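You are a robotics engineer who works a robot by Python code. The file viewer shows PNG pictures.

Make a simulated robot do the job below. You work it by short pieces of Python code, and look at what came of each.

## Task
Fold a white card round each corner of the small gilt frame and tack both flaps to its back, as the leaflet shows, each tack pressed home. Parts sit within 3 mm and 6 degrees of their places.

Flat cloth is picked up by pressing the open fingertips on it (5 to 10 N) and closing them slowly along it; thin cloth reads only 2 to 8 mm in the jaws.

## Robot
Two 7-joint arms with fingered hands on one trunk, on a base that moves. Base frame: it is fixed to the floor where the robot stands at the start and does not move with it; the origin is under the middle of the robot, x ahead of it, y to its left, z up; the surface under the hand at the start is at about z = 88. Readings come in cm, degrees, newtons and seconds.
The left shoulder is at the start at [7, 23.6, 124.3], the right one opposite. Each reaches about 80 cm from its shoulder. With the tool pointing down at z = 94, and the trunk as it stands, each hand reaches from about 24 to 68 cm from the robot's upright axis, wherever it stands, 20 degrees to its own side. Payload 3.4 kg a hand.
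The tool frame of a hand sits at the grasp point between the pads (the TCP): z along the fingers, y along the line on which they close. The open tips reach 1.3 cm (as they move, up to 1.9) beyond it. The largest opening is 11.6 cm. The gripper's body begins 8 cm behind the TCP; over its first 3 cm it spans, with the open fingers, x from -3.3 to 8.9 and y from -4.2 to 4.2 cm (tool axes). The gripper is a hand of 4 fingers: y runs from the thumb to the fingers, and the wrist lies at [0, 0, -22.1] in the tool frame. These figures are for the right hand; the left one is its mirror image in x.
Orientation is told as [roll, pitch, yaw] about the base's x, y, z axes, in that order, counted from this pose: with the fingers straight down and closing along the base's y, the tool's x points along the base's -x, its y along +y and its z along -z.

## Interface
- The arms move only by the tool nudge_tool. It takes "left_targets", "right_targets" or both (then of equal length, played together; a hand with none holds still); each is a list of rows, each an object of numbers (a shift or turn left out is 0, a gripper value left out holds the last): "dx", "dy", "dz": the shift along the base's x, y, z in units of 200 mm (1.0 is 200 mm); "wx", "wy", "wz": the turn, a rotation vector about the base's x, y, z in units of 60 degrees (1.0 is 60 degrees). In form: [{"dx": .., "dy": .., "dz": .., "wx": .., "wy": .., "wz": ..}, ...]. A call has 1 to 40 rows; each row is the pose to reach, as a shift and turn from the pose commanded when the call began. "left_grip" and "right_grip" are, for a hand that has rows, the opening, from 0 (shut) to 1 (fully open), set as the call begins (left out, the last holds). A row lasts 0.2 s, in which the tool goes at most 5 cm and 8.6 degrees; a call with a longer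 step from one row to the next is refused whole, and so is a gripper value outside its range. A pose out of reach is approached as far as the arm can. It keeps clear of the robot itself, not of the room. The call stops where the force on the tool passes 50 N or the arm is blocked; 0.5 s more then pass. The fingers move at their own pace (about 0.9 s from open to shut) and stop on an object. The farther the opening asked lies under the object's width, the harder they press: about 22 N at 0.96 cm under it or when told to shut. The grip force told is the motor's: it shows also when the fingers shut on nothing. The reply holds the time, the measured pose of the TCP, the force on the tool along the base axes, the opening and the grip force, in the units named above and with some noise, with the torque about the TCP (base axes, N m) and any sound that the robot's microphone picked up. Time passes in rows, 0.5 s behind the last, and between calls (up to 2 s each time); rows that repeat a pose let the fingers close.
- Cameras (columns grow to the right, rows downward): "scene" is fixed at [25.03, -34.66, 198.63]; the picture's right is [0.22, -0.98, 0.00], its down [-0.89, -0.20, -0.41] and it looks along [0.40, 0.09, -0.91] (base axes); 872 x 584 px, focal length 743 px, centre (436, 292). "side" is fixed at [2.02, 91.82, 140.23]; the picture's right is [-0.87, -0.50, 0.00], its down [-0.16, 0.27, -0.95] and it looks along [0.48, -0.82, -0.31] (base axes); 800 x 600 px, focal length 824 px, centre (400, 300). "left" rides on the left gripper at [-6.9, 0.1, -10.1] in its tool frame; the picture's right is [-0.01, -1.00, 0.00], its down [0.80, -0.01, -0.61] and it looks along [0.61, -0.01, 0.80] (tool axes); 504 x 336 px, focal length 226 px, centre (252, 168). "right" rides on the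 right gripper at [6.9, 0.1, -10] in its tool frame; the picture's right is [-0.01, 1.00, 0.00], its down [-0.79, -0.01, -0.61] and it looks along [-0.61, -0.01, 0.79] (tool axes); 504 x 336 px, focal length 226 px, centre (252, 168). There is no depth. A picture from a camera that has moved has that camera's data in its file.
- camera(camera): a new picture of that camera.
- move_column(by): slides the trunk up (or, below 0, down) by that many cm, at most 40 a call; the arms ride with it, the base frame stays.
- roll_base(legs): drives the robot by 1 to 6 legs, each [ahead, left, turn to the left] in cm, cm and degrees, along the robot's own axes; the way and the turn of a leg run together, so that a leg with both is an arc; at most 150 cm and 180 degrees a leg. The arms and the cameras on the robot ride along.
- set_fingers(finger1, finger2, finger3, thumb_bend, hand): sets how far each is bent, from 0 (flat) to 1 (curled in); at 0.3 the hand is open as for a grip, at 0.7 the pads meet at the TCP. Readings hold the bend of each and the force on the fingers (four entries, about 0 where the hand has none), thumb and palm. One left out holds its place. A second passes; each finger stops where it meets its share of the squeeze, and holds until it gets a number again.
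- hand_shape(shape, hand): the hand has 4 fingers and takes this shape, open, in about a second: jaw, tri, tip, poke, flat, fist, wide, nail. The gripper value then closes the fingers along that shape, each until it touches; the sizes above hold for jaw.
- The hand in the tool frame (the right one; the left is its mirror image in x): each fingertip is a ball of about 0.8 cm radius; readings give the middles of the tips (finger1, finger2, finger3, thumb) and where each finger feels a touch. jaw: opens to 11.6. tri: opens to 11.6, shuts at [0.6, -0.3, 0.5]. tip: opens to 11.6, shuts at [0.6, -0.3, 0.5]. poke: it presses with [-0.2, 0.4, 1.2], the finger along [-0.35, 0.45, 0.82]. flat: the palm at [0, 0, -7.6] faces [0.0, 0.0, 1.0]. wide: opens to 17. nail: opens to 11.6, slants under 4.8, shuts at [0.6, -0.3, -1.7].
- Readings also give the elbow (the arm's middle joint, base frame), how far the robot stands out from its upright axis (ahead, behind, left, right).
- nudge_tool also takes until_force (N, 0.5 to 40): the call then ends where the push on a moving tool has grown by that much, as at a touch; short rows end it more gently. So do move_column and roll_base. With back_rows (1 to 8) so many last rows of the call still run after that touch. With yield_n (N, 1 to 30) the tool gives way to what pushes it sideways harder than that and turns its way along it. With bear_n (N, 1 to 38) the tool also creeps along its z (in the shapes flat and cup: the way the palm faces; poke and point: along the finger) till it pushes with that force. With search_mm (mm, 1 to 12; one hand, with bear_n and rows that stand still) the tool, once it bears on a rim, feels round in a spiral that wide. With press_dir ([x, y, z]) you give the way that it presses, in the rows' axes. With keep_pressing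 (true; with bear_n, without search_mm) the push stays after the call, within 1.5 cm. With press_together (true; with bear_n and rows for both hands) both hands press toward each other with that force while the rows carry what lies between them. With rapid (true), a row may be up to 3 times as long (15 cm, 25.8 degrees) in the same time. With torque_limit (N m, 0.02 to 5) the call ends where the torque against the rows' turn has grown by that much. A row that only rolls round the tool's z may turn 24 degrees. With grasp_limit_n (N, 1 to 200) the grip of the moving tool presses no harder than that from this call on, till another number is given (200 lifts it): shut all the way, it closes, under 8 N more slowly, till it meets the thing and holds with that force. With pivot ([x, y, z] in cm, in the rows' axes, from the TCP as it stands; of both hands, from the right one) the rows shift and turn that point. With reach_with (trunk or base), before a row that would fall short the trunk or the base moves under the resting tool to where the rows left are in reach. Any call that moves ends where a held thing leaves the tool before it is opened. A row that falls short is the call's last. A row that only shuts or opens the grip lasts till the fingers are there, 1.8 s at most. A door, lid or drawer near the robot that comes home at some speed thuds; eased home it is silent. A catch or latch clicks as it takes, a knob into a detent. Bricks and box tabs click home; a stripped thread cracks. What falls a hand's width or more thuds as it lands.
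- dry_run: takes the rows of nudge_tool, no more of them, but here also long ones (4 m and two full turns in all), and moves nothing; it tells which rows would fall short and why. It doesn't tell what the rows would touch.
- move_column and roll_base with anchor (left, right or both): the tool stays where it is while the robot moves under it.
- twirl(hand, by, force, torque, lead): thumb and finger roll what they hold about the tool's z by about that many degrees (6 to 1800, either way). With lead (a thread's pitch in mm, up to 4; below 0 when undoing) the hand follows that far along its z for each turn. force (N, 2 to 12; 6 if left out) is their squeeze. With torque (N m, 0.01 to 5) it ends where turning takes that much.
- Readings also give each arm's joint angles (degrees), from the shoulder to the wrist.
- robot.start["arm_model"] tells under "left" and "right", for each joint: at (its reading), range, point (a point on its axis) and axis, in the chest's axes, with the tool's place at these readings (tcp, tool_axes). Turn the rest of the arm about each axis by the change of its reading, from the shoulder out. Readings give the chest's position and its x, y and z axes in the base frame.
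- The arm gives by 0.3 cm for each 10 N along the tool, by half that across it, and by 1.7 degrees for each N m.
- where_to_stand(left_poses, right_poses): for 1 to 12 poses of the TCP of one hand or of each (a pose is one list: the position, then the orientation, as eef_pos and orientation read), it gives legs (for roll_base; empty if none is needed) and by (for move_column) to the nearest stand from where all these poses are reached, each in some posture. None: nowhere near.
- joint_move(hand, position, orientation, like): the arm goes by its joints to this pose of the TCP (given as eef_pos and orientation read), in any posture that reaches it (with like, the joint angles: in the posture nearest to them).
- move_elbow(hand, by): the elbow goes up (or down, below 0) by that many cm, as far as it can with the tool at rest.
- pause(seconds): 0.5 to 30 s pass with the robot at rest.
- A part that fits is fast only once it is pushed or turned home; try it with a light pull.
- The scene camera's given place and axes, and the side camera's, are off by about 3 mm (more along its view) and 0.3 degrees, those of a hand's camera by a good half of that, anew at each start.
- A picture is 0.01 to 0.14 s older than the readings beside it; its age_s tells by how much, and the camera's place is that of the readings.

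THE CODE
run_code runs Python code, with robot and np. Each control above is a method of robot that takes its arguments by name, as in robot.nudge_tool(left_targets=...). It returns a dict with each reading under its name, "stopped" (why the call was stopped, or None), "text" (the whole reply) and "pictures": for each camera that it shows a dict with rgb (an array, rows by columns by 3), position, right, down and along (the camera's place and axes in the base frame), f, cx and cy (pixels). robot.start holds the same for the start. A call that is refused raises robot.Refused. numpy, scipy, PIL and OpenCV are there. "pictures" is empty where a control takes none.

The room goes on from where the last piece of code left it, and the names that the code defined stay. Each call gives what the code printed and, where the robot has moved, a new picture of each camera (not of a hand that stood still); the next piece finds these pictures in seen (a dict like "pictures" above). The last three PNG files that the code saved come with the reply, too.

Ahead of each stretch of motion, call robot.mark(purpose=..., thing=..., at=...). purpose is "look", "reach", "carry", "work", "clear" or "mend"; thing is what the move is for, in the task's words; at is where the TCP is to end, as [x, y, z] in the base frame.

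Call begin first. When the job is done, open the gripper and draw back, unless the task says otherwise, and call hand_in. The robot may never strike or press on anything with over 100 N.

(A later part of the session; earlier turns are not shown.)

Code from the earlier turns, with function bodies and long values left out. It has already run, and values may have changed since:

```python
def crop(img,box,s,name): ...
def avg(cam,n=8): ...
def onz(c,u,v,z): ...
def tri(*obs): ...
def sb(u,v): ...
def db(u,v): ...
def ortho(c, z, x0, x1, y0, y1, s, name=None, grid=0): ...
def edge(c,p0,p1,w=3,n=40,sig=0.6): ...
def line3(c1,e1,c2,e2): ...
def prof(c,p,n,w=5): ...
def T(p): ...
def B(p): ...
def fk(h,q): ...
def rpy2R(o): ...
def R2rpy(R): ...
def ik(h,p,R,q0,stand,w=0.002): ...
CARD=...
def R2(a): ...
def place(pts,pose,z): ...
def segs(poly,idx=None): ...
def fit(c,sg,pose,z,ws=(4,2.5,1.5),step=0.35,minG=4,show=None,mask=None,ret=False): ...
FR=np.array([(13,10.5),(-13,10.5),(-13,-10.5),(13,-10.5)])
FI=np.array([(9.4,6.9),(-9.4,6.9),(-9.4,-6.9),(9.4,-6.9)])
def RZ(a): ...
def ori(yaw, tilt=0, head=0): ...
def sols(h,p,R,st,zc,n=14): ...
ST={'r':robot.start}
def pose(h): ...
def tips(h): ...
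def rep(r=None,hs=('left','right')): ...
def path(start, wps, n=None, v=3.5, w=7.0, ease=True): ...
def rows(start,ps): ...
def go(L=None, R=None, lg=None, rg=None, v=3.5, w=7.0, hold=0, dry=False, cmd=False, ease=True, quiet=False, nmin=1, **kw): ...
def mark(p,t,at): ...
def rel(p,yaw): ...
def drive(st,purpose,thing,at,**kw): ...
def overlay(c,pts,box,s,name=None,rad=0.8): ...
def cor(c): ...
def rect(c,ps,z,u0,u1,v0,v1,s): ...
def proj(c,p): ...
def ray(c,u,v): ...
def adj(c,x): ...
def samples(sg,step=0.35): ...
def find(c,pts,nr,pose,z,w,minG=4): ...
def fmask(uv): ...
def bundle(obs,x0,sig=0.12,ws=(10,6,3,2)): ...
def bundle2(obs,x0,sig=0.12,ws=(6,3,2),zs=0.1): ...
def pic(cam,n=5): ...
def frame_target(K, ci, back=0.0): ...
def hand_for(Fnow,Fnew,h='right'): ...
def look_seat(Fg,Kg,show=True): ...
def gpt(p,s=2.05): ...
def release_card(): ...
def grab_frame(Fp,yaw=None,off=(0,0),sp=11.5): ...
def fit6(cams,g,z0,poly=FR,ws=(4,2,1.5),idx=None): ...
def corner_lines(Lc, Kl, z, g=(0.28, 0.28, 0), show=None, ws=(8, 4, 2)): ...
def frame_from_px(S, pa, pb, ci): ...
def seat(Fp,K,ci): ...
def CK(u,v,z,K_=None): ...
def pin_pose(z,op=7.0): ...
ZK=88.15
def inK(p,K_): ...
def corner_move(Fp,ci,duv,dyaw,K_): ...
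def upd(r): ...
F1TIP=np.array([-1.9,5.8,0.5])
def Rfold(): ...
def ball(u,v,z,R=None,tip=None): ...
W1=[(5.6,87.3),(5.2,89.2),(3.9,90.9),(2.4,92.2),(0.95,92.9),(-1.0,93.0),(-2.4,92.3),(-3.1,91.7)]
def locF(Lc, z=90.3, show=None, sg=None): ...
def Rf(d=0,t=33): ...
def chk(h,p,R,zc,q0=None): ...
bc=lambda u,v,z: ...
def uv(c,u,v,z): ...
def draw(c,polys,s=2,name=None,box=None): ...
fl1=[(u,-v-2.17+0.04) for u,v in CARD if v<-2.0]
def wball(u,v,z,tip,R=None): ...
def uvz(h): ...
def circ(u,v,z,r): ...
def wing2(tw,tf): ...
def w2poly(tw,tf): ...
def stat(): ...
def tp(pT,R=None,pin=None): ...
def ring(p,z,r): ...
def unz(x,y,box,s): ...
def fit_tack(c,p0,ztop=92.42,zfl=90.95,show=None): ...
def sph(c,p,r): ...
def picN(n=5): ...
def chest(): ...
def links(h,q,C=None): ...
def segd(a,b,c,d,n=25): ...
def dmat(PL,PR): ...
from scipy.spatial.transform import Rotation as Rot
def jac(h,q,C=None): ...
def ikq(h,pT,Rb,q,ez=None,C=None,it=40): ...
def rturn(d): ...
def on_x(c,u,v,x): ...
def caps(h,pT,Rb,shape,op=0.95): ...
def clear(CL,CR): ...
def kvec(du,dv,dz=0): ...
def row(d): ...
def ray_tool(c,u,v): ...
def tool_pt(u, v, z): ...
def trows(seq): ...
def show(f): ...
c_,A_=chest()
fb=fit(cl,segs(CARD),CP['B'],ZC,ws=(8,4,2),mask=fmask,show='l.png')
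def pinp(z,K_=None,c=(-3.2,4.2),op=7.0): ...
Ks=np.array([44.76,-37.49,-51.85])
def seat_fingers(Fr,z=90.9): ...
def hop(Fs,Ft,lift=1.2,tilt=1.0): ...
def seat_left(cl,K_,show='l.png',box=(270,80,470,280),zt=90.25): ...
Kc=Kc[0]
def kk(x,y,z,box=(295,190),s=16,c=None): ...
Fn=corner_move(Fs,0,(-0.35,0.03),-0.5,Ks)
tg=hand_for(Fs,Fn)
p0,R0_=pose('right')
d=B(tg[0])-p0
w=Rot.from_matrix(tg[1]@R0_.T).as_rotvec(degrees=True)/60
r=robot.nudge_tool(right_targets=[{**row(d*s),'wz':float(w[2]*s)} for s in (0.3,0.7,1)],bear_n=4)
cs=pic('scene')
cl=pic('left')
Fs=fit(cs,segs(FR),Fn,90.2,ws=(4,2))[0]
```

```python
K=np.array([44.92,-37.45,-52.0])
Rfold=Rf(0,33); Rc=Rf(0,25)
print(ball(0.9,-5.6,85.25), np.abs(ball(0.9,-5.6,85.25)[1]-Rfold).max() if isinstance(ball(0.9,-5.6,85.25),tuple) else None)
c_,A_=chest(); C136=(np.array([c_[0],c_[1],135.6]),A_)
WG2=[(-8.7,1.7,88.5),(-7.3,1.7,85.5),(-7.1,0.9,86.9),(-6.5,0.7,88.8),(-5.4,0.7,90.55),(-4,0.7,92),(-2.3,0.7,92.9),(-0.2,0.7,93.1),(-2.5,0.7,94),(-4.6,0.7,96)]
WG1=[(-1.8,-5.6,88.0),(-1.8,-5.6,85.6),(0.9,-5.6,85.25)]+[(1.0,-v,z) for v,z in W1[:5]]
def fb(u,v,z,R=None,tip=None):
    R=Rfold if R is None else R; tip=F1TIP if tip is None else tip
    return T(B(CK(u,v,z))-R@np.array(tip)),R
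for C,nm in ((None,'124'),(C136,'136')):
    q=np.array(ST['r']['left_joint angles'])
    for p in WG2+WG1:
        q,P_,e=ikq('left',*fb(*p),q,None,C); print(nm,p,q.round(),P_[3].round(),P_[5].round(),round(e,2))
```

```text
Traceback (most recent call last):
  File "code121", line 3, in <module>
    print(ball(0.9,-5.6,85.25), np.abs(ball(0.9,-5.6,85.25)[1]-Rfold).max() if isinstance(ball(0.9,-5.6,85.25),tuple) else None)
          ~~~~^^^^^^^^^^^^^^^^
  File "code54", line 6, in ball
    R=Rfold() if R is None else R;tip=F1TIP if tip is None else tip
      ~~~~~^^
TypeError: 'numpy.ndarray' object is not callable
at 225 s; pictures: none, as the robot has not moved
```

```python
def Rfold(): return Rf(0,33)
Rc=Rf(0,25)
c_,A_=chest(); C136=(np.array([c_[0],c_[1],135.6]),A_)
WG2=[(-8.7,1.7,88.5),(-7.3,1.7,85.5),(-7.1,0.9,86.9),(-6.5,0.7,88.8),(-5.4,0.7,90.55),(-4,0.7,92),(-2.3,0.7,92.9),(-0.2,0.7,93.1),(-2.5,0.7,94),(-4.6,0.7,96)]
WG1=[(-1.8,-5.6,88.0),(-1.8,-5.6,85.6),(0.9,-5.6,85.25)]+[(1.0,-v,z) for v,z in W1[:5]]
def fb(u,v,z,R=None,tip=None):
    R=Rfold() if R is None else R; tip=F1TIP if tip is None else tip
    return T(B(CK(u,v,z))-R@np.array(tip)),R
print(ball(0.9,-5.6,85.25)[0],fb(0.9,-5.6,85.25)[0])
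for C,nm in ((None,'124'),(C136,'136')):
    q=np.array(ST['r']['left_joint angles'])
    for p in WG2+WG1:
        q,P_,e=ikq('left',*fb(*p),q,None,C); print(nm,p,q.round(),P_[3].round(),P_[5].round(),round(e,2))
```

```text
[ 42.39 -46.4   88.83] [ 42.39 -46.4   88.83]
124 (-8.7, 1.7, 88.5) [  92.    0. -118.  126. -139.   76.  112.] [ 58. -10. 123.] [ 35. -25. 111.] 0.0
124 (-7.3, 1.7, 85.5) [  89.   -1. -121.  120. -143.   73.  112.] [ 58. -10. 122.] [ 36. -26. 108.] 0.0
124 (-7.1, 0.9, 86.9) [  90.   -2. -119.  120. -140.   74.  111.] [ 58. -11. 122.] [ 35. -27. 109.] 0.0
124 (-6.5, 0.7, 88.8) [  92.   -2. -116.  121. -137.   75.  109.] [ 58. -11. 123.] [ 35. -27. 111.] 0.0
124 (-5.4, 0.7, 90.55) [  94.   -1. -113.  120. -133.   74.  106.] [ 58. -10. 124.] [ 36. -28. 113.] 0.0
124 (-4, 0.7, 92) [  95.   -0. -111.  119. -130.   73.  103.] [ 58. -10. 125.] [ 37. -29. 114.] 0.0
124 (-2.3, 0.7, 92.9) [  96.   -0. -110.  116. -128.   72.  100.] [ 58. -10. 126.] [ 38. -30. 115.] 0.0
124 (-0.2, 0.7, 93.1) [  96.   -1. -109.  111. -127.   70.   97.] [ 58. -10. 126.] [ 39. -32. 115.] 0.0
124 (-2.5, 0.7, 94) [  97.    0. -108.  117. -127.   73.  100.] [ 58. -10. 126.] [ 38. -30. 116.] 0.0
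124 (-4.6, 0.7, 96) [  99.    2. -106.  122. -124.   76.  101.] [ 58.  -9. 127.] [ 37. -29. 118.] 0.0
124 (-1.8, -5.6, 88.0) [  89.  -15. -114.  102. -131.   71.  103.] [ 54. -16. 122.] [ 33. -35. 110.] 0.0
124 (-1.8, -5.6, 85.6) [  86.  -16. -117.   99. -134.   69.  105.] [ 53. -16. 121.] [ 33. -35. 108.] 0.0
124 (0.9, -5.6, 85.25) [  86.  -17. -117.   93. -132.   66.  100.] [ 53. -16. 121.] [ 35. -37. 107.] 0.0
124 (1.0, -5.6, 87.3) [  88.  -16. -115.   95. -130.   68.   99.] [ 53. -16. 122.] [ 35. -37. 109.] 0.0
124 (1.0, -5.2, 89.2) [  90.  -14. -112.   97. -128.   69.   98.] [ 54. -15. 123.] [ 35. -37. 111.] 0.0
124 (1.0, -3.9, 90.9) [  92.  -11. -111.  101. -127.   69.   97.] [ 55. -14. 124.] [ 36. -36. 113.] 0.0
124 (1.0, -2.4, 92.2) [  94.   -8. -109.  104. -126.   70.   96.] [ 56. -13. 125.] [ 38. -35. 114.] 0.0
124 (1.0, -0.95, 92.9) [  96.   -5. -109.  107. -125.   69.   96.] [ 57. -12. 126.] [ 39. -34. 115.] 0.0
136 (-8.7, 1.7, 88.5) [  78.   -5. -132.  110. -154.   69.  117.] [ 56. -11. 128.] [ 35. -25. 111.] 0.0
136 (-7.3, 1.7, 85.5) [  74.   -7. -134.  102. -156.   65.  117.] [ 55. -12. 126.] [ 36. -26. 108.] 0.0
136 (-7.1, 0.9, 86.9) [  76.   -8. -133.  103. -154.   66.  116.] [ 55. -12. 127.] [ 35. -27. 109.] 0.0
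136 (-6.5, 0.7, 88.8) [  78.   -7. -130.  105. -151.   67.  114.] [ 55. -12. 128.] [ 35. -27. 111.] 0.0
136 (-5.4, 0.7, 90.55) [  81.   -7. -128.  106. -148.   67.  112.] [ 56. -12. 130.] [ 36. -28. 113.] 0.0
136 (-4, 0.7, 92) [  83.   -6. -126.  106. -145.   66.  110.] [ 56. -12. 131.] [ 37. -29. 114.] 0.0
136 (-2.3, 0.7, 92.9) [  84.   -6. -124.  104. -143.   64.  107.] [ 56. -12. 131.] [ 38. -30. 115.] 0.0
136 (-0.2, 0.7, 93.1) [  85.   -7. -124.  100. -141.   62.  104.] [ 56. -13. 131.] [ 39. -32. 115.] 0.0
136 (-2.5, 0.7, 94) [  86.   -6. -123.  106. -142.   65.  107.] [ 56. -12. 132.] [ 38. -30. 116.] 0.0
136 (-4.6, 0.7, 96) [  88.   -5. -122.  112. -141.   69.  109.] [ 57. -12. 133.] [ 37. -29. 118.] 0.0
136 (-1.8, -5.6, 88.0) [  74.  -20. -128.   86. -143.   63.  107.] [ 51. -16. 127.] [ 33. -35. 110.] 0.0
136 (-1.8, -5.6, 85.6) [  70.  -21. -130.   81. -145.   60.  108.] [ 50. -16. 125.] [ 33. -35. 108.] 0.0
136 (0.9, -5.6, 85.25) [  69.  -22. -130.   74. -143.   56.  103.] [ 49. -17. 125.] [ 35. -37. 107.] 0.02
136 (1.0, -5.6, 87.3) [  72.  -21. -128.   78. -141.   58.  103.] [ 50. -17. 126.] [ 35. -37. 109.] 0.0
136 (1.0, -5.2, 89.2) [  75.  -19. -126.   82. -140.   60.  102.] [ 51. -16. 128.] [ 35. -37. 111.] 0.0
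136 (1.0, -3.9, 90.9) [  79.  -16. -124.   87. -139.   61.  102.] [ 53. -16. 129.] [ 36. -36. 113.] 0.0
136 (1.0, -2.4, 92.2) [  81.  -13. -123.   92. -139.   61.  102.] [ 54. -15. 130.] [ 38. -35. 114.] 0.0
136 (1.0, -0.95, 92.9) [  83.  -10. -123.   95. -139.   61.  102.] [ 55. -14. 131.] [ 39. -34. 115.] 0.0
at 225 s; pictures: none, as the robot has not moved
```

```python
pR,RR=pose('right'); pL=T(pose('left')[0])
LW=[(pL+[-0.2,0.2,2.2],None),fb(-8.9,1.8,91.5)]
RW=[(T(pR),None),(T(pR)+[0,0,0.35],None)]
t_=go(L=LW,R=RW,dry=True); print(t_)
mark('reach','wing 2 of the second card',fb(*WG2[1])[0])
r=robot.nudge_tool(right_targets=[{}],right_grip=10.0/11.6); upd(r); stat()
cs=pic('scene'); Fs=fit(cs,segs(FR),Fs,90.2,ws=(4,2))[0]; print(Fs, seat(Fs,Ks,0))
```

```text
every row is in reach
left fingertips at the last pose, as now bent (base frame): [[36.6, -36.3, 92.1], [33.3, -38.3, 92.2], [36.8, -44.5, 96.8], [40.1, -42.7, 96.8]]
right fingertips at the last pose, as now bent (base frame): [[50.1, -54.3, 90.7], [48.2, -51.0, 90.9], [59.1, -45.1, 90.8], [60.9, -48.4, 90.8]]
stopped: None | FL [-2.6, 0.9, 6.6] FR [0.2, 0.5, 1.8] | w 6.99 9.78 | clock 226.2
left_still pressing with: 6
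[ 61.49 -41.23 128.48] [0.34 0.27 0.33]
at 226 s; pictures: scene, right, side
```

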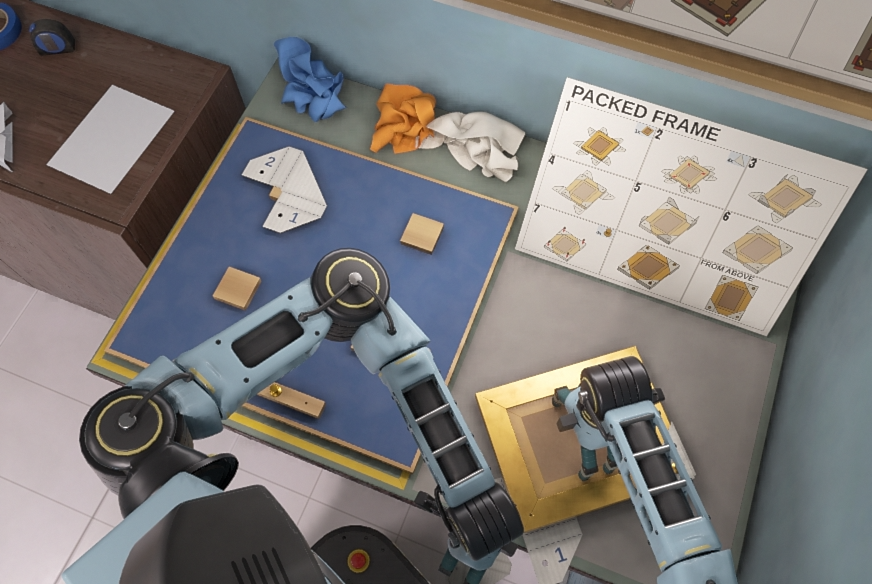

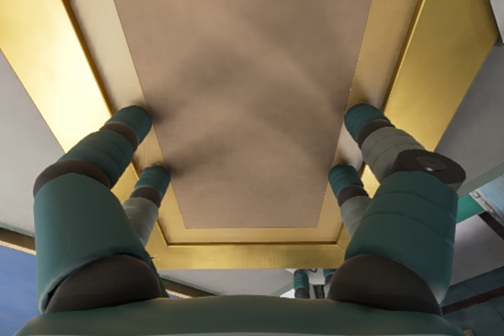

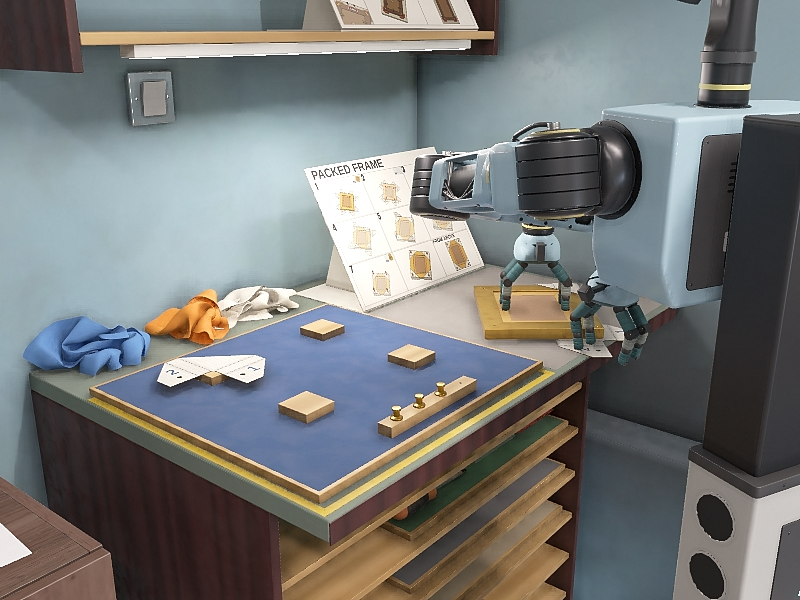

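```python
pR=T(pose('right')[0])
RW=[(pR+[0,0,0.5],None),(pR+[0,0,0.6],None)]
go(L=LW,R=RW,v=2.5,quiet=True); stat()
if ST['r']['stopped'] is None:
    r=robot.move_column(by=11.3,anchor='both'); upd(r); stat(); print(r['chest position'],T(pose('right')[0]),T(pose('left')[0]))
print(go(L=[fb(*p) for p in WG2+WG1],v=2.5,dry=True))
cl=pic('left'); cn=picN()
print(fit(cl,segs(CARD),K,ZK,ws=(8,4,2),mask=fmask,show='l.png'))
print(fit(cn,segs(CARD),K,ZK+0.39,ws=(12,8,4,2),mask=fmask))
cs=pic('scene'); Fs=fit(cs,segs(FR),Fs,90.2,ws=(4,2))[0]; print(Fs, seat(Fs,Ks,0))
```

```text
stopped: None | FL [-0.4, 0.0, 0.1] FR [-0.7, -0.4, -0.1] | w 6.99 9.88 | clock 229.5
stopped: None | FL [0.2, 0.6, 0.6] FR [-0.7, 0.3, -0.8] | w 6.99 9.88 | clock 231.8
[15.95, -17.57, 135.16] [ 61.38 -40.97  91.69] [ 42.33 -34.2   94.77]
every row is in reach
left fingertips at the last pose, as now bent (base frame): [[38.9, -46.2, 93.8], [35.6, -48.2, 93.9], [39.1, -54.3, 98.6], [42.4, -52.5, 98.5]]
(array([ 44.76, -37.39, -51.68]), 83, 139, 0.18)
(array([ 44.94, -36.63, -52.19]), 82, 139, 0.26)
[ 61.47 -41.22 128.35] [0.29 0.3  0.2 ]
at 232 s; pictures: scene, right, left, side, l.png
```

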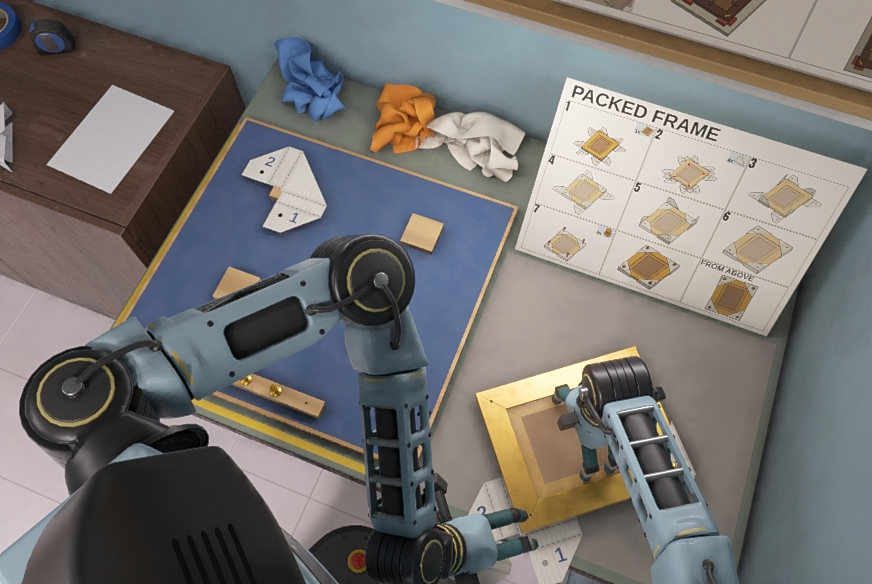

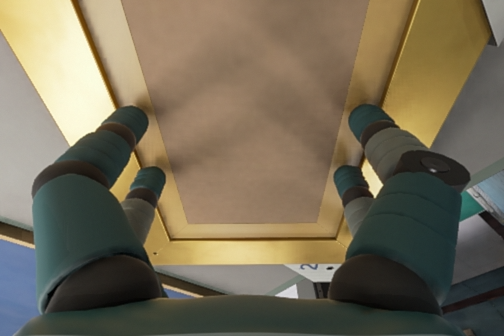

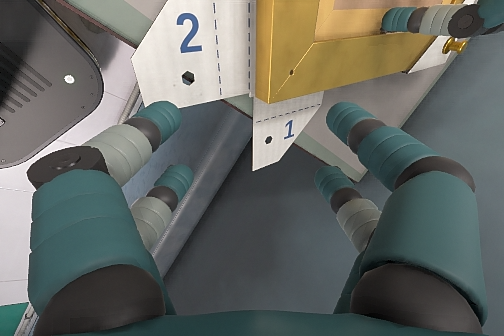

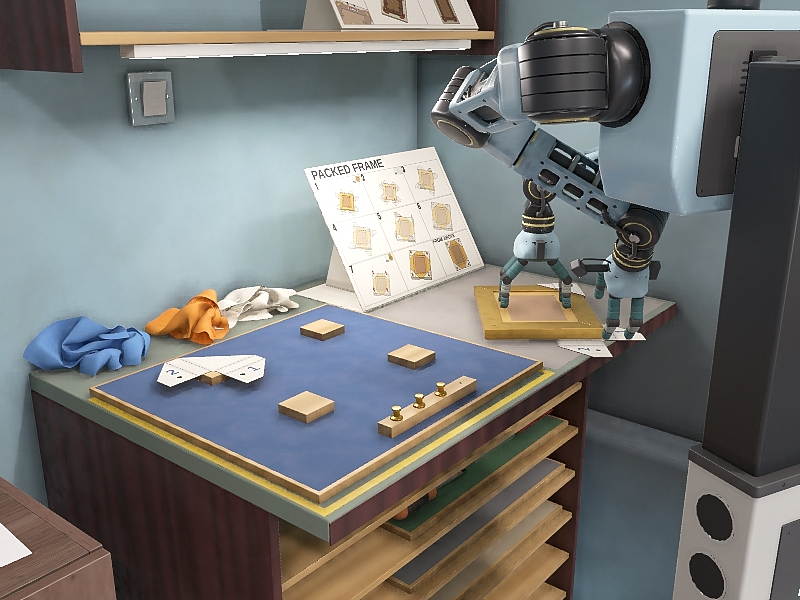

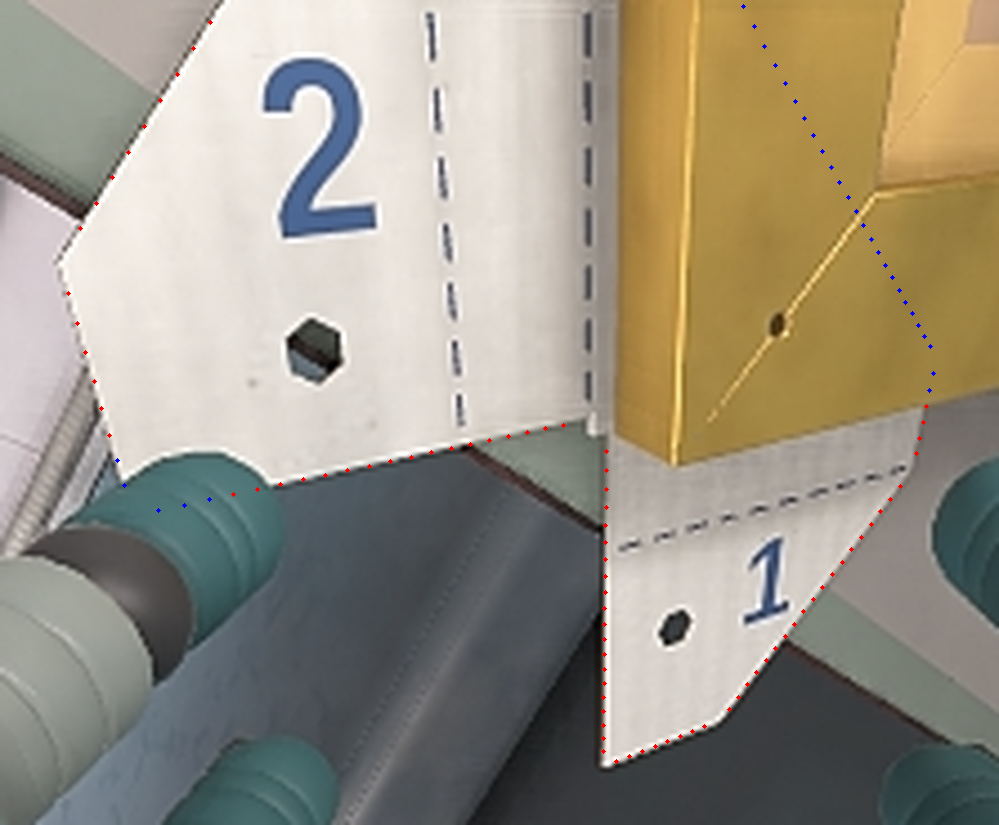

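```python
K=np.array([44.8,-37.4,-51.8]); Rc=Rf(0,25)
mark('work','wing 2 of the second card',fb(*WG2[7])[0])
go(L=[fb(*p) for p in WG2[:2]],R=[(np.r_[T(pose('right')[0])[:2],91.3],None),(np.r_[T(pose('right')[0])[:2],91.1],None)],lg=10,v=1.5,quiet=True); stat()
r=robot.nudge_tool(right_targets=[{}]*2,bear_n=7,keep_pressing=True); upd(r); stat()
print(uvz('left'))
go(L=[fb(*p) for p in WG2[2:8]],v=1.0,until_force=6,quiet=True); stat()
print(uvz('left'))
```

```text
stopped: None | FL [-0.5, -0.3, 0.4] FR [0.3, -0.3, 2.2] | w 10.01 9.88 | clock 233.6
stopped: None | FL [0.2, 0.0, -0.1] FR [1.4, -0.9, 7.1] | w 10.01 10.01 | clock 234.4
right_still pressing with: 7
[[-7.26  1.61 85.74]
 [-7.29 -2.17 85.69]
 [ 2.46 -2.22 92.  ]
 [ 2.31  1.55 91.84]]
stopped: None | FL [0.0, 0.6, -1.2] FR [0.5, -1.2, 6.0] | w 9.95 9.87 | clock 239.6
right_still pressing with: 7
[[-0.39  0.61 93.17]
 [-0.25 -3.19 93.2 ]
 [ 9.55 -3.17 99.43]
 [ 9.4   0.6  99.24]]
at 240 s; pictures: scene, right, left, side
```

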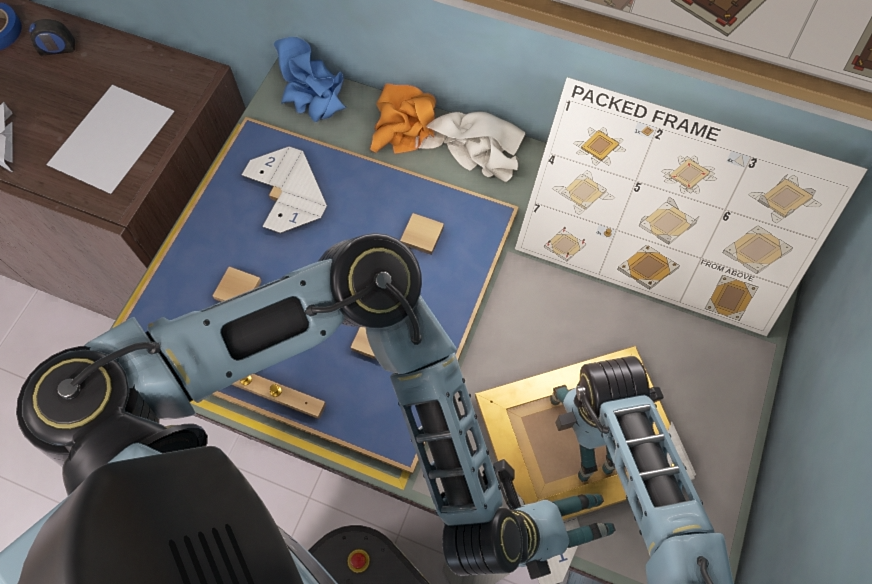

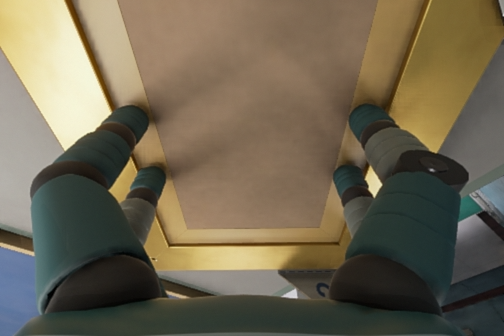

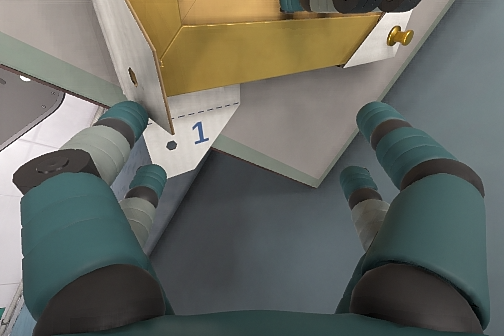

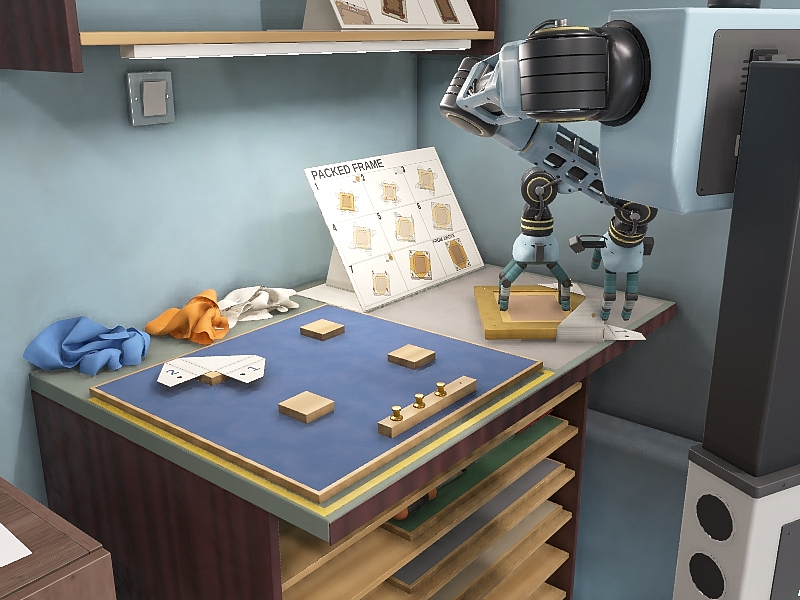

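```python
TR=[(-2.4,0.7,93.3),(-4.6,0.3,93.2),(-4.9,-1.5,92.6),(-2.9,-5.0,89.5),(-1.9,-5.6,87.5),(-1.6,-5.6,85.7),(0.9,-5.6,85.25)]
S1_=[(1.0,-5.6,87.3),(1.1,-5.2,89.2),(1.2,-3.9,90.9),(1.3,-2.4,92.2),(1.5,-0.95,92.9),(1.8,-0.3,93.0)]
t_=go(L=[fb(*p) for p in TR+S1_],v=2.0,dry=True); print(t_)
if t_.startswith('every'):
    mark('reach','wing 1 of the second card',fb(*TR[-1])[0])
    go(L=[fb(*p) for p in TR],v=1.8,quiet=True); stat(); print(uvz('left'))
    mark('work','wing 1 of the second card',fb(*S1_[-1])[0])
    go(L=[fb(*p) for p in S1_],v=1.0,until_force=6,quiet=True); stat(); print(uvz('left'))
```

```text
every row is in reach
left fingertips at the last pose, as now bent (base frame): [[39.3, -45.4, 93.0], [36.0, -47.3, 92.9], [40.8, -55.8, 99.3], [44.0, -53.9, 99.2]]
stopped: None | FL [-0.1, 0.5, -0.4] FR [1.3, -0.4, 6.6] | w 10.04 9.79 | clock 242.6
right_still pressing with: 7
[[ 0.9  -5.6  85.32]
 [ 0.99 -9.45 85.37]
 [10.75 -9.47 91.66]
 [10.58 -5.7  91.52]]
stopped: None | FL [-0.9, 0.4, 0.1] FR [2.3, 0.4, 7.3] | w 9.99 10.1 | clock 247.5
right_still pressing with: 7
[[ 1.63 -0.24 92.88]
 [ 1.84 -4.1  92.96]
 [11.6  -4.07 99.25]
 [11.44 -0.3  99.07]]
at 248 s; pictures: scene, left, side
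```

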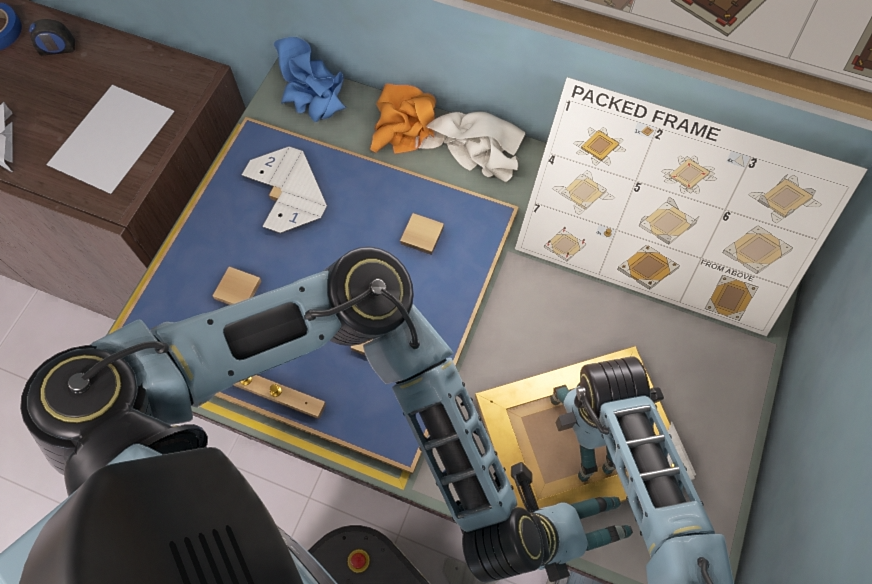

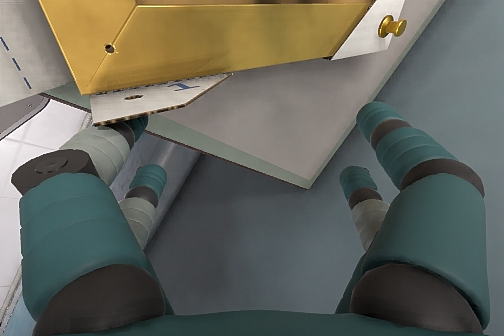

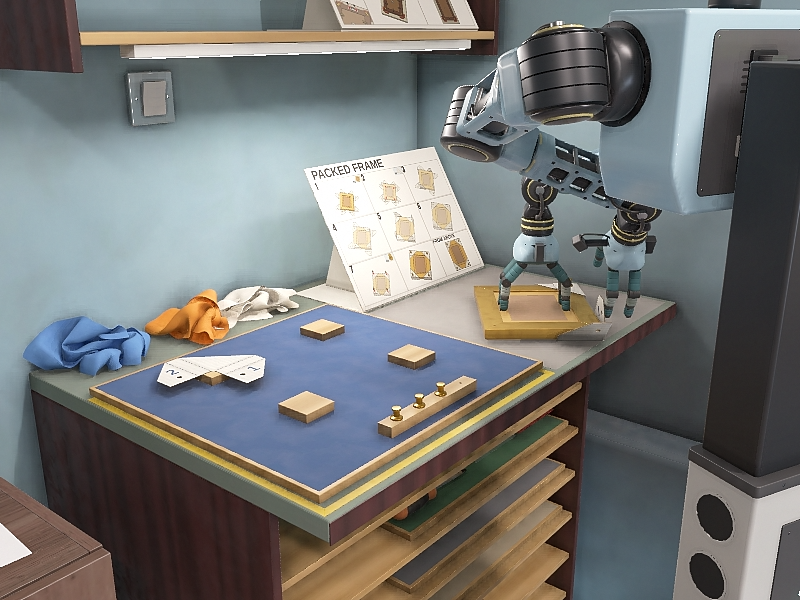

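```python
def relrows(base,poses):
    p0,R0_=B(np.array(base[0])),base[1]; out=[]
    for p,R_ in poses:
        w=Rot.from_matrix(R_@R0_.T).as_rotvec(degrees=True)/60
        out.append({**row(B(np.array(p))-p0),'wx':float(w[0]),'wy':float(w[1]),'wz':float(w[2])})
    return out
def fold1_poses():
    out=[]
    for s,(u,v,z) in zip((.24,.5,.76,1,1,1,1,1,1),((1.9,-0.1,93.0),(2.0,0.2,93.05),(2.05,0.5,93.05),(2.1,0.9,93.05),(2.1,1.5,92.9),(2.1,2.1,92.6),(2.1,2.6,92.2),(2.1,2.9,91.8),(2.1,3.0,91.55))):
        out.append(fb(u,v,z,Rf(0,33-8*s),(-1.9,5.8-5*s,0.5)))
    return out
FP1=fold1_poses(); rows_=relrows(fb(*S1_[-1]),FP1)
t_=robot.dry_run(left_targets=rows_)['text']; print(t_)
if t_.startswith('every'):
    mark('work','wing 1 of the second card',FP1[-1][0])
    r=robot.nudge_tool(left_targets=rows_,left_grip=0,grasp_limit_n=12); upd(r); stat(); print(uvz('left'))
cl=pic('left')
draw(cl,[([CK(u,v,90.45) for u,v in fl1],(255,0,0))],2,'l.png');
```

```text
every row is in reach
left fingertips at the last pose, as now bent (base frame): [[40.1, -40.0, 89.3], [36.8, -42.0, 89.3], [42.0, -51.1, 94.2], [45.2, -49.2, 94.2]]
stopped: None | FL [-0.7, 0.2, -0.6] FR [2.0, 1.1, 7.1] | w 4.19 10.1 | clock 250.0
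right_still pressing with: 7
[[-1.09  3.13 89.95]
 [-0.21 -0.57 90.44]
 [ 5.38 -0.68 92.97]
 [ 5.01  3.17 92.85]]
at 251 s; pictures: scene, left, side, l.png
```

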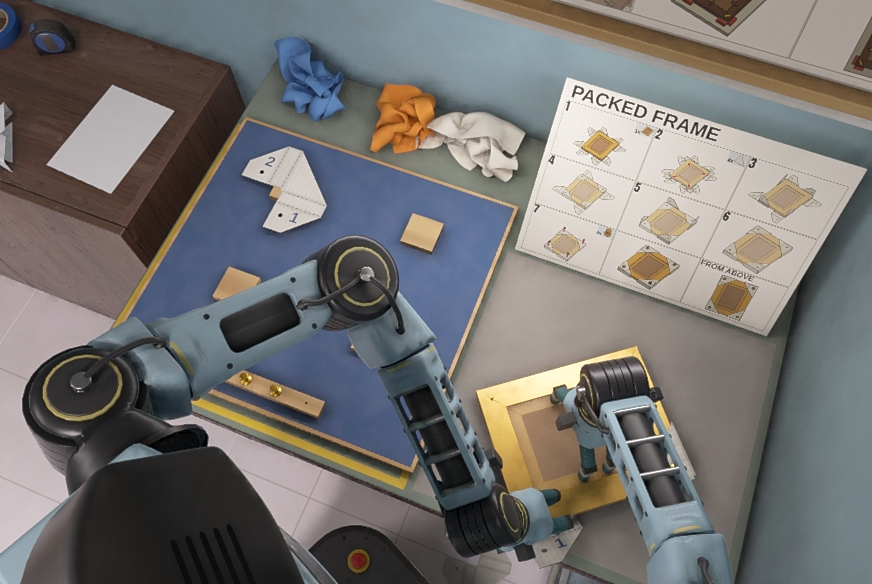

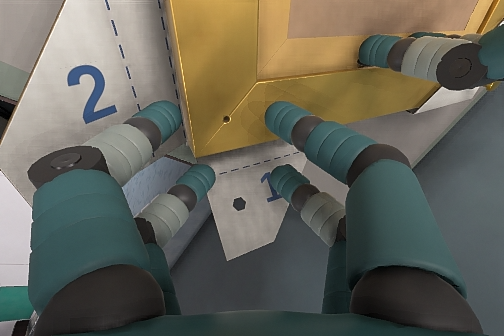

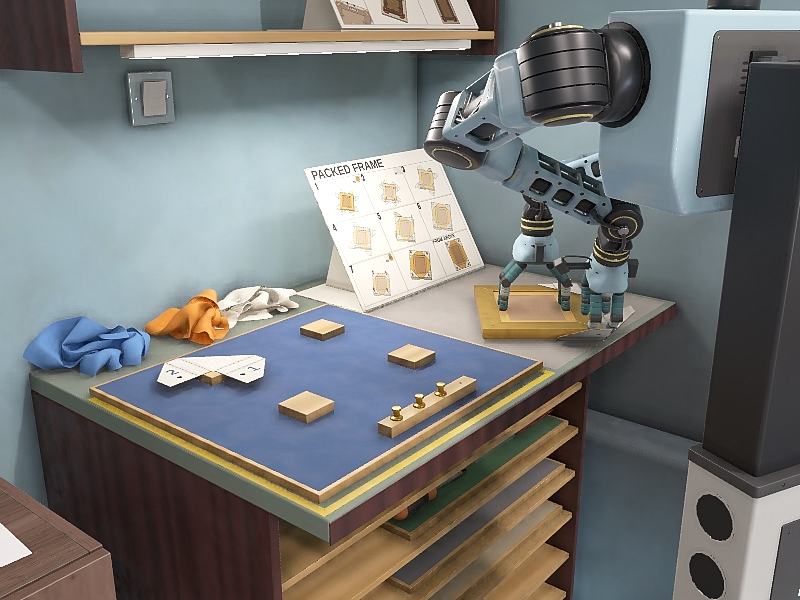

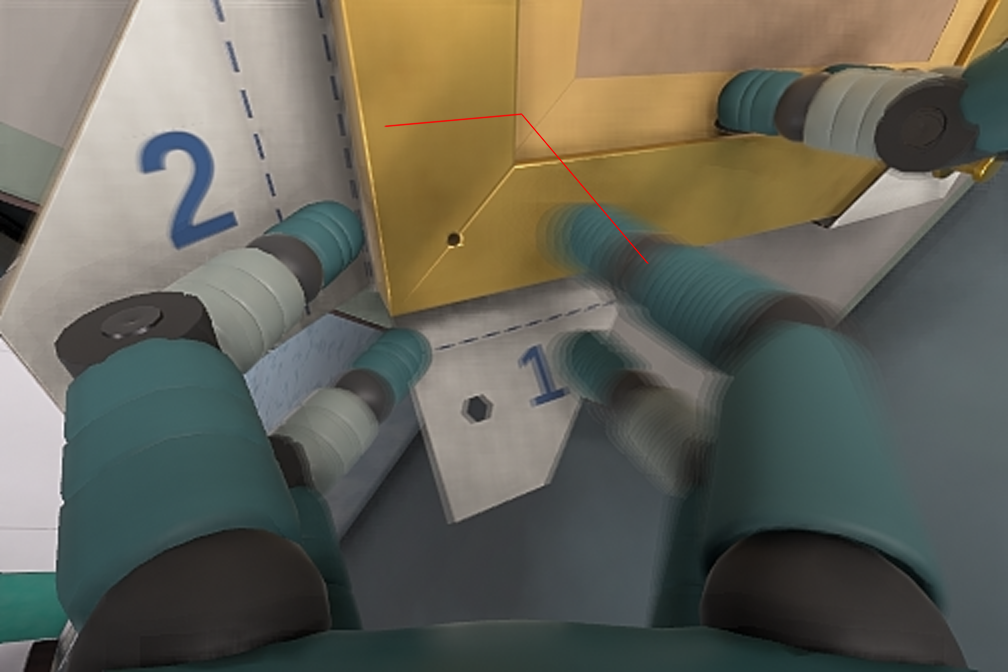

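```python
r=robot.camera(camera='left'); print(r['text'])
cl=pic('left',3); cs=pic('scene',3)
draw(cl,[([CK(u,v,90.45) for u,v in fl1],(255,0,0))],2,'l.png');
print(fit(cs,segs(FR),Fs,90.2,ws=(4,2)))
```

```text
taken
(array([ 61.62, -41.18, 127.52]), 218, 264, 0.2)
at 253 s; pictures: l.png
```

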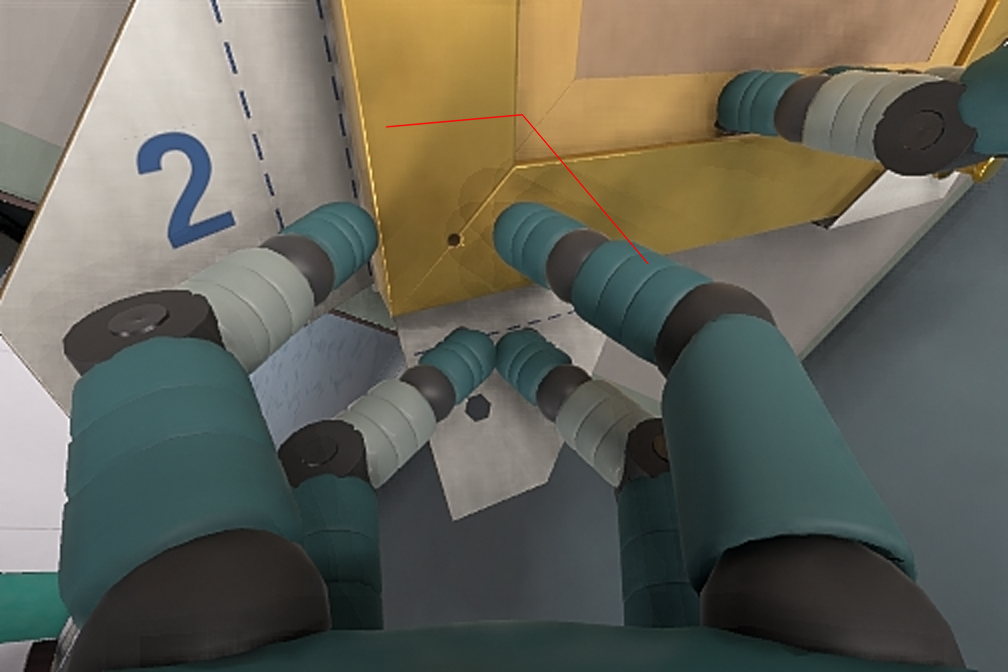

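```python
print(seat(np.array([61.62,-41.18,127.52]),Ks,0))
MW=[(1.8,3.0,92.6),(1.8,2.6,94.6),(1.7,0,95.8),(1.5,-5.0,95.8),(1.5,-7.0,94.6),(1.5,-6.9,92.8)]
rows_=None
t_=go(L=[bc(*p) for p in MW],v=1.8,dry=True); print(t_)
if t_.startswith('every'):
    mark('mend','wing 1 of the second card',bc(*MW[-1])[0])
    go(L=[bc(*p) for p in MW],v=1.6,quiet=True); stat(); print(uvz('left'))
cl=pic('left'); cs=pic('scene')
def w1poly(tw,tf):
    a=np.radians(tw); b=np.radians(tf)
    c=np.array([0.04-2.21*np.cos(a),88.1+2.21*np.sin(a)]); t=c+5.15*np.array([-np.cos(b),np.sin(b)])
    return [CK(0.39,0.04,88.1),CK(0.39,c[0],c[1]),CK(0.39,t[0],t[1]),CK(3.64,t[0],t[1]),CK(8.68,c[0],c[1]),CK(8.68,0.04,88.1)]
draw(cl,[(w1poly(45,45),(255,0,0)),(w2poly(45,45),(255,0,0))],2,'l.png');
draw(cs,[(w1poly(45,45),(255,0,0)),(w2poly(45,45),(255,0,0))],7,'s.png',(460,460,610,584));
print(fit(cs,segs(FR),Fs,90.2,ws=(4,2)))
```

```text
[ 0.2   0.62 -0.63]
every row is in reach
left fingertips at the last pose, as now bent (base frame): [[31.9, -46.0, 91.5], [29.9, -50.2, 92.7], [30.5, -51.3, 93.3], [33.9, -49.4, 93.3]]
stopped: None | FL [-0.1, -1.0, -0.1] FR [0.2, 0.5, 6.8] | w 0.0 10.11 | clock 255.9
right_still pressing with: 7
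[[  0.36  -6.82  92.51]
 [  1.53 -10.59  92.83]
 [  2.51 -10.61  93.34]
 [  1.46  -6.8   93.27]]
(array([ 61.59, -41.2 , 127.59]), 231, 264, 0.16)
at 256 s; pictures: scene, left, side, l.png, s.png
```

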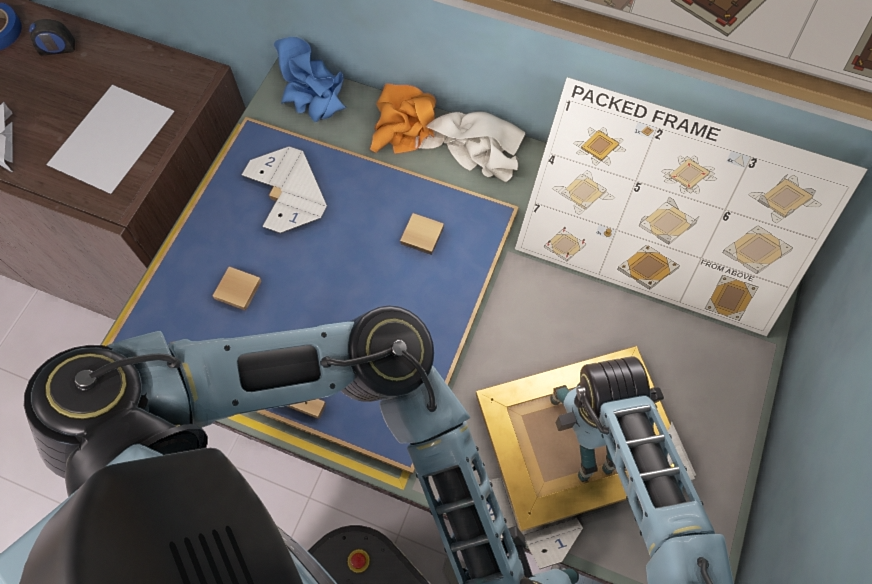

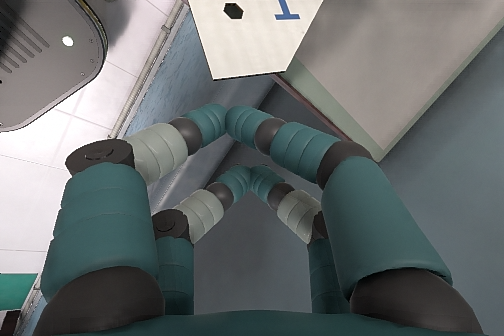

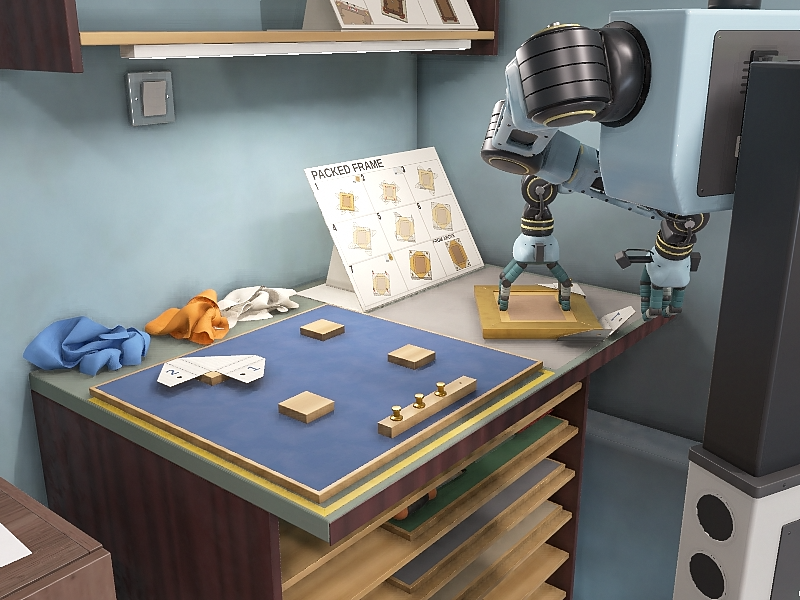

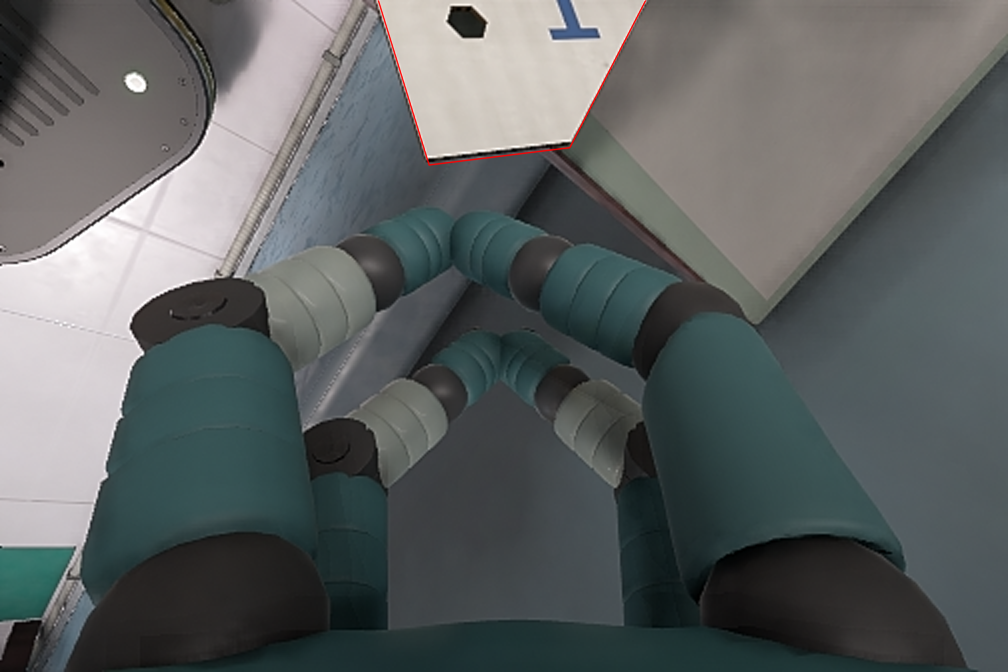

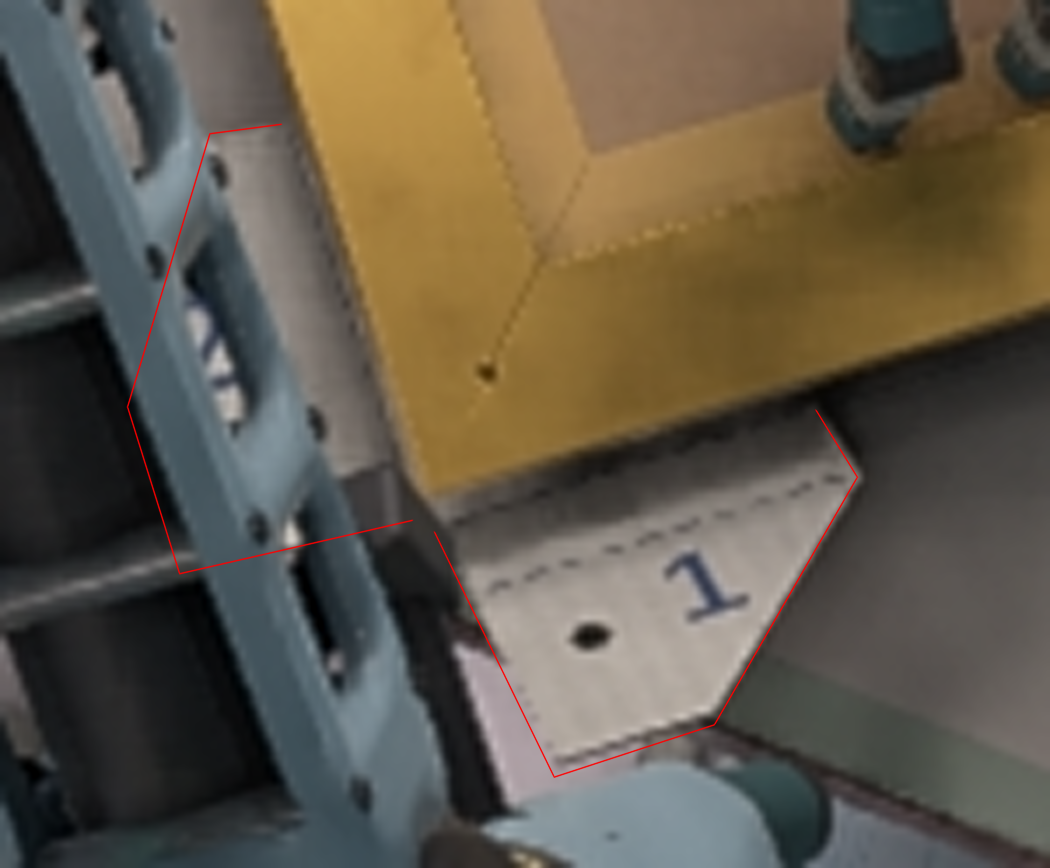

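```python
Fs=np.array([61.6,-41.19,127.56]); Ft=frame_target(Ks,0); print(Ft, seat(Fs,Ks,0))
cr=pic('right'); Fr=fit(cr,segs(FR)+segs(FI),Fs,90.2,ws=(12,8,4,2),mask=fmask)[0]; print(Fr,T(pose('right')[0]),ST['r']['right_orientation'][2]+8.75,ST['r']['right_fingertips'])
def slideF(Fs,Fn,spread=True,z=0):
    tg=hand_for(Fs,Fn); p0,R0_=pose('right')
    d=B(tg[0])-p0; d[2]=z; w=Rot.from_matrix(tg[1]@R0_.T).as_rotvec(degrees=True)/60
    mark('mend','gilt frame',tg[0])
    kw=dict(right_grip=11.5/11.6) if spread else {}
    ss=(0,0,0,0.3,0.7,1) if spread else (0.3,0.7,1)
    r=robot.nudge_tool(right_targets=[{**row(d*s),'wz':float(w[2]*s)} for s in ss],bear_n=4,**kw); upd(r); stat()
Fn=corner_move(Fs,0,(0.08,-0.40),1.1,Ks); print(Fn,seat(Fn,Ks,0))
slideF(Fs,Fn)
cs=pic('scene'); cl=pic('left')
Fs=fit(cs,segs(FR),Fs,90.2,ws=(4,2))[0]; print(Fs,seat(Fs,Ks,0))
draw(cl,[(w1poly(45,45),(255,0,0))],2,'l.png');
draw(cs,[(w1poly(45,45),(255,0,0)),(w2poly(45,45),(255,0,0))],7,'s.png',(460,460,610,584));
```

```text
[ 61.44 -41.27 128.15] [ 0.2   0.59 -0.59]
[ 61.82 -40.99 126.89] [ 61.39 -40.81  91.07] 127.35 [[1.9, 5.88, 0.4], [-1.94, 5.87, 0.39], [-1.83, -5.87, 0.47], [1.77, -5.89, 0.5]]
[ 61.41 -41.19 128.66] [0.28 0.19 0.51]
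stopped: None | FL [-0.1, -0.6, 0.5] FR [2.7, 0.0, 4.0] | w 0.0 11.31 | clock 258.0
[ 61.5  -41.2  127.92] [ 0.21  0.43 -0.23]
at 258 s; pictures: scene, right, side, l.png, s.png
```

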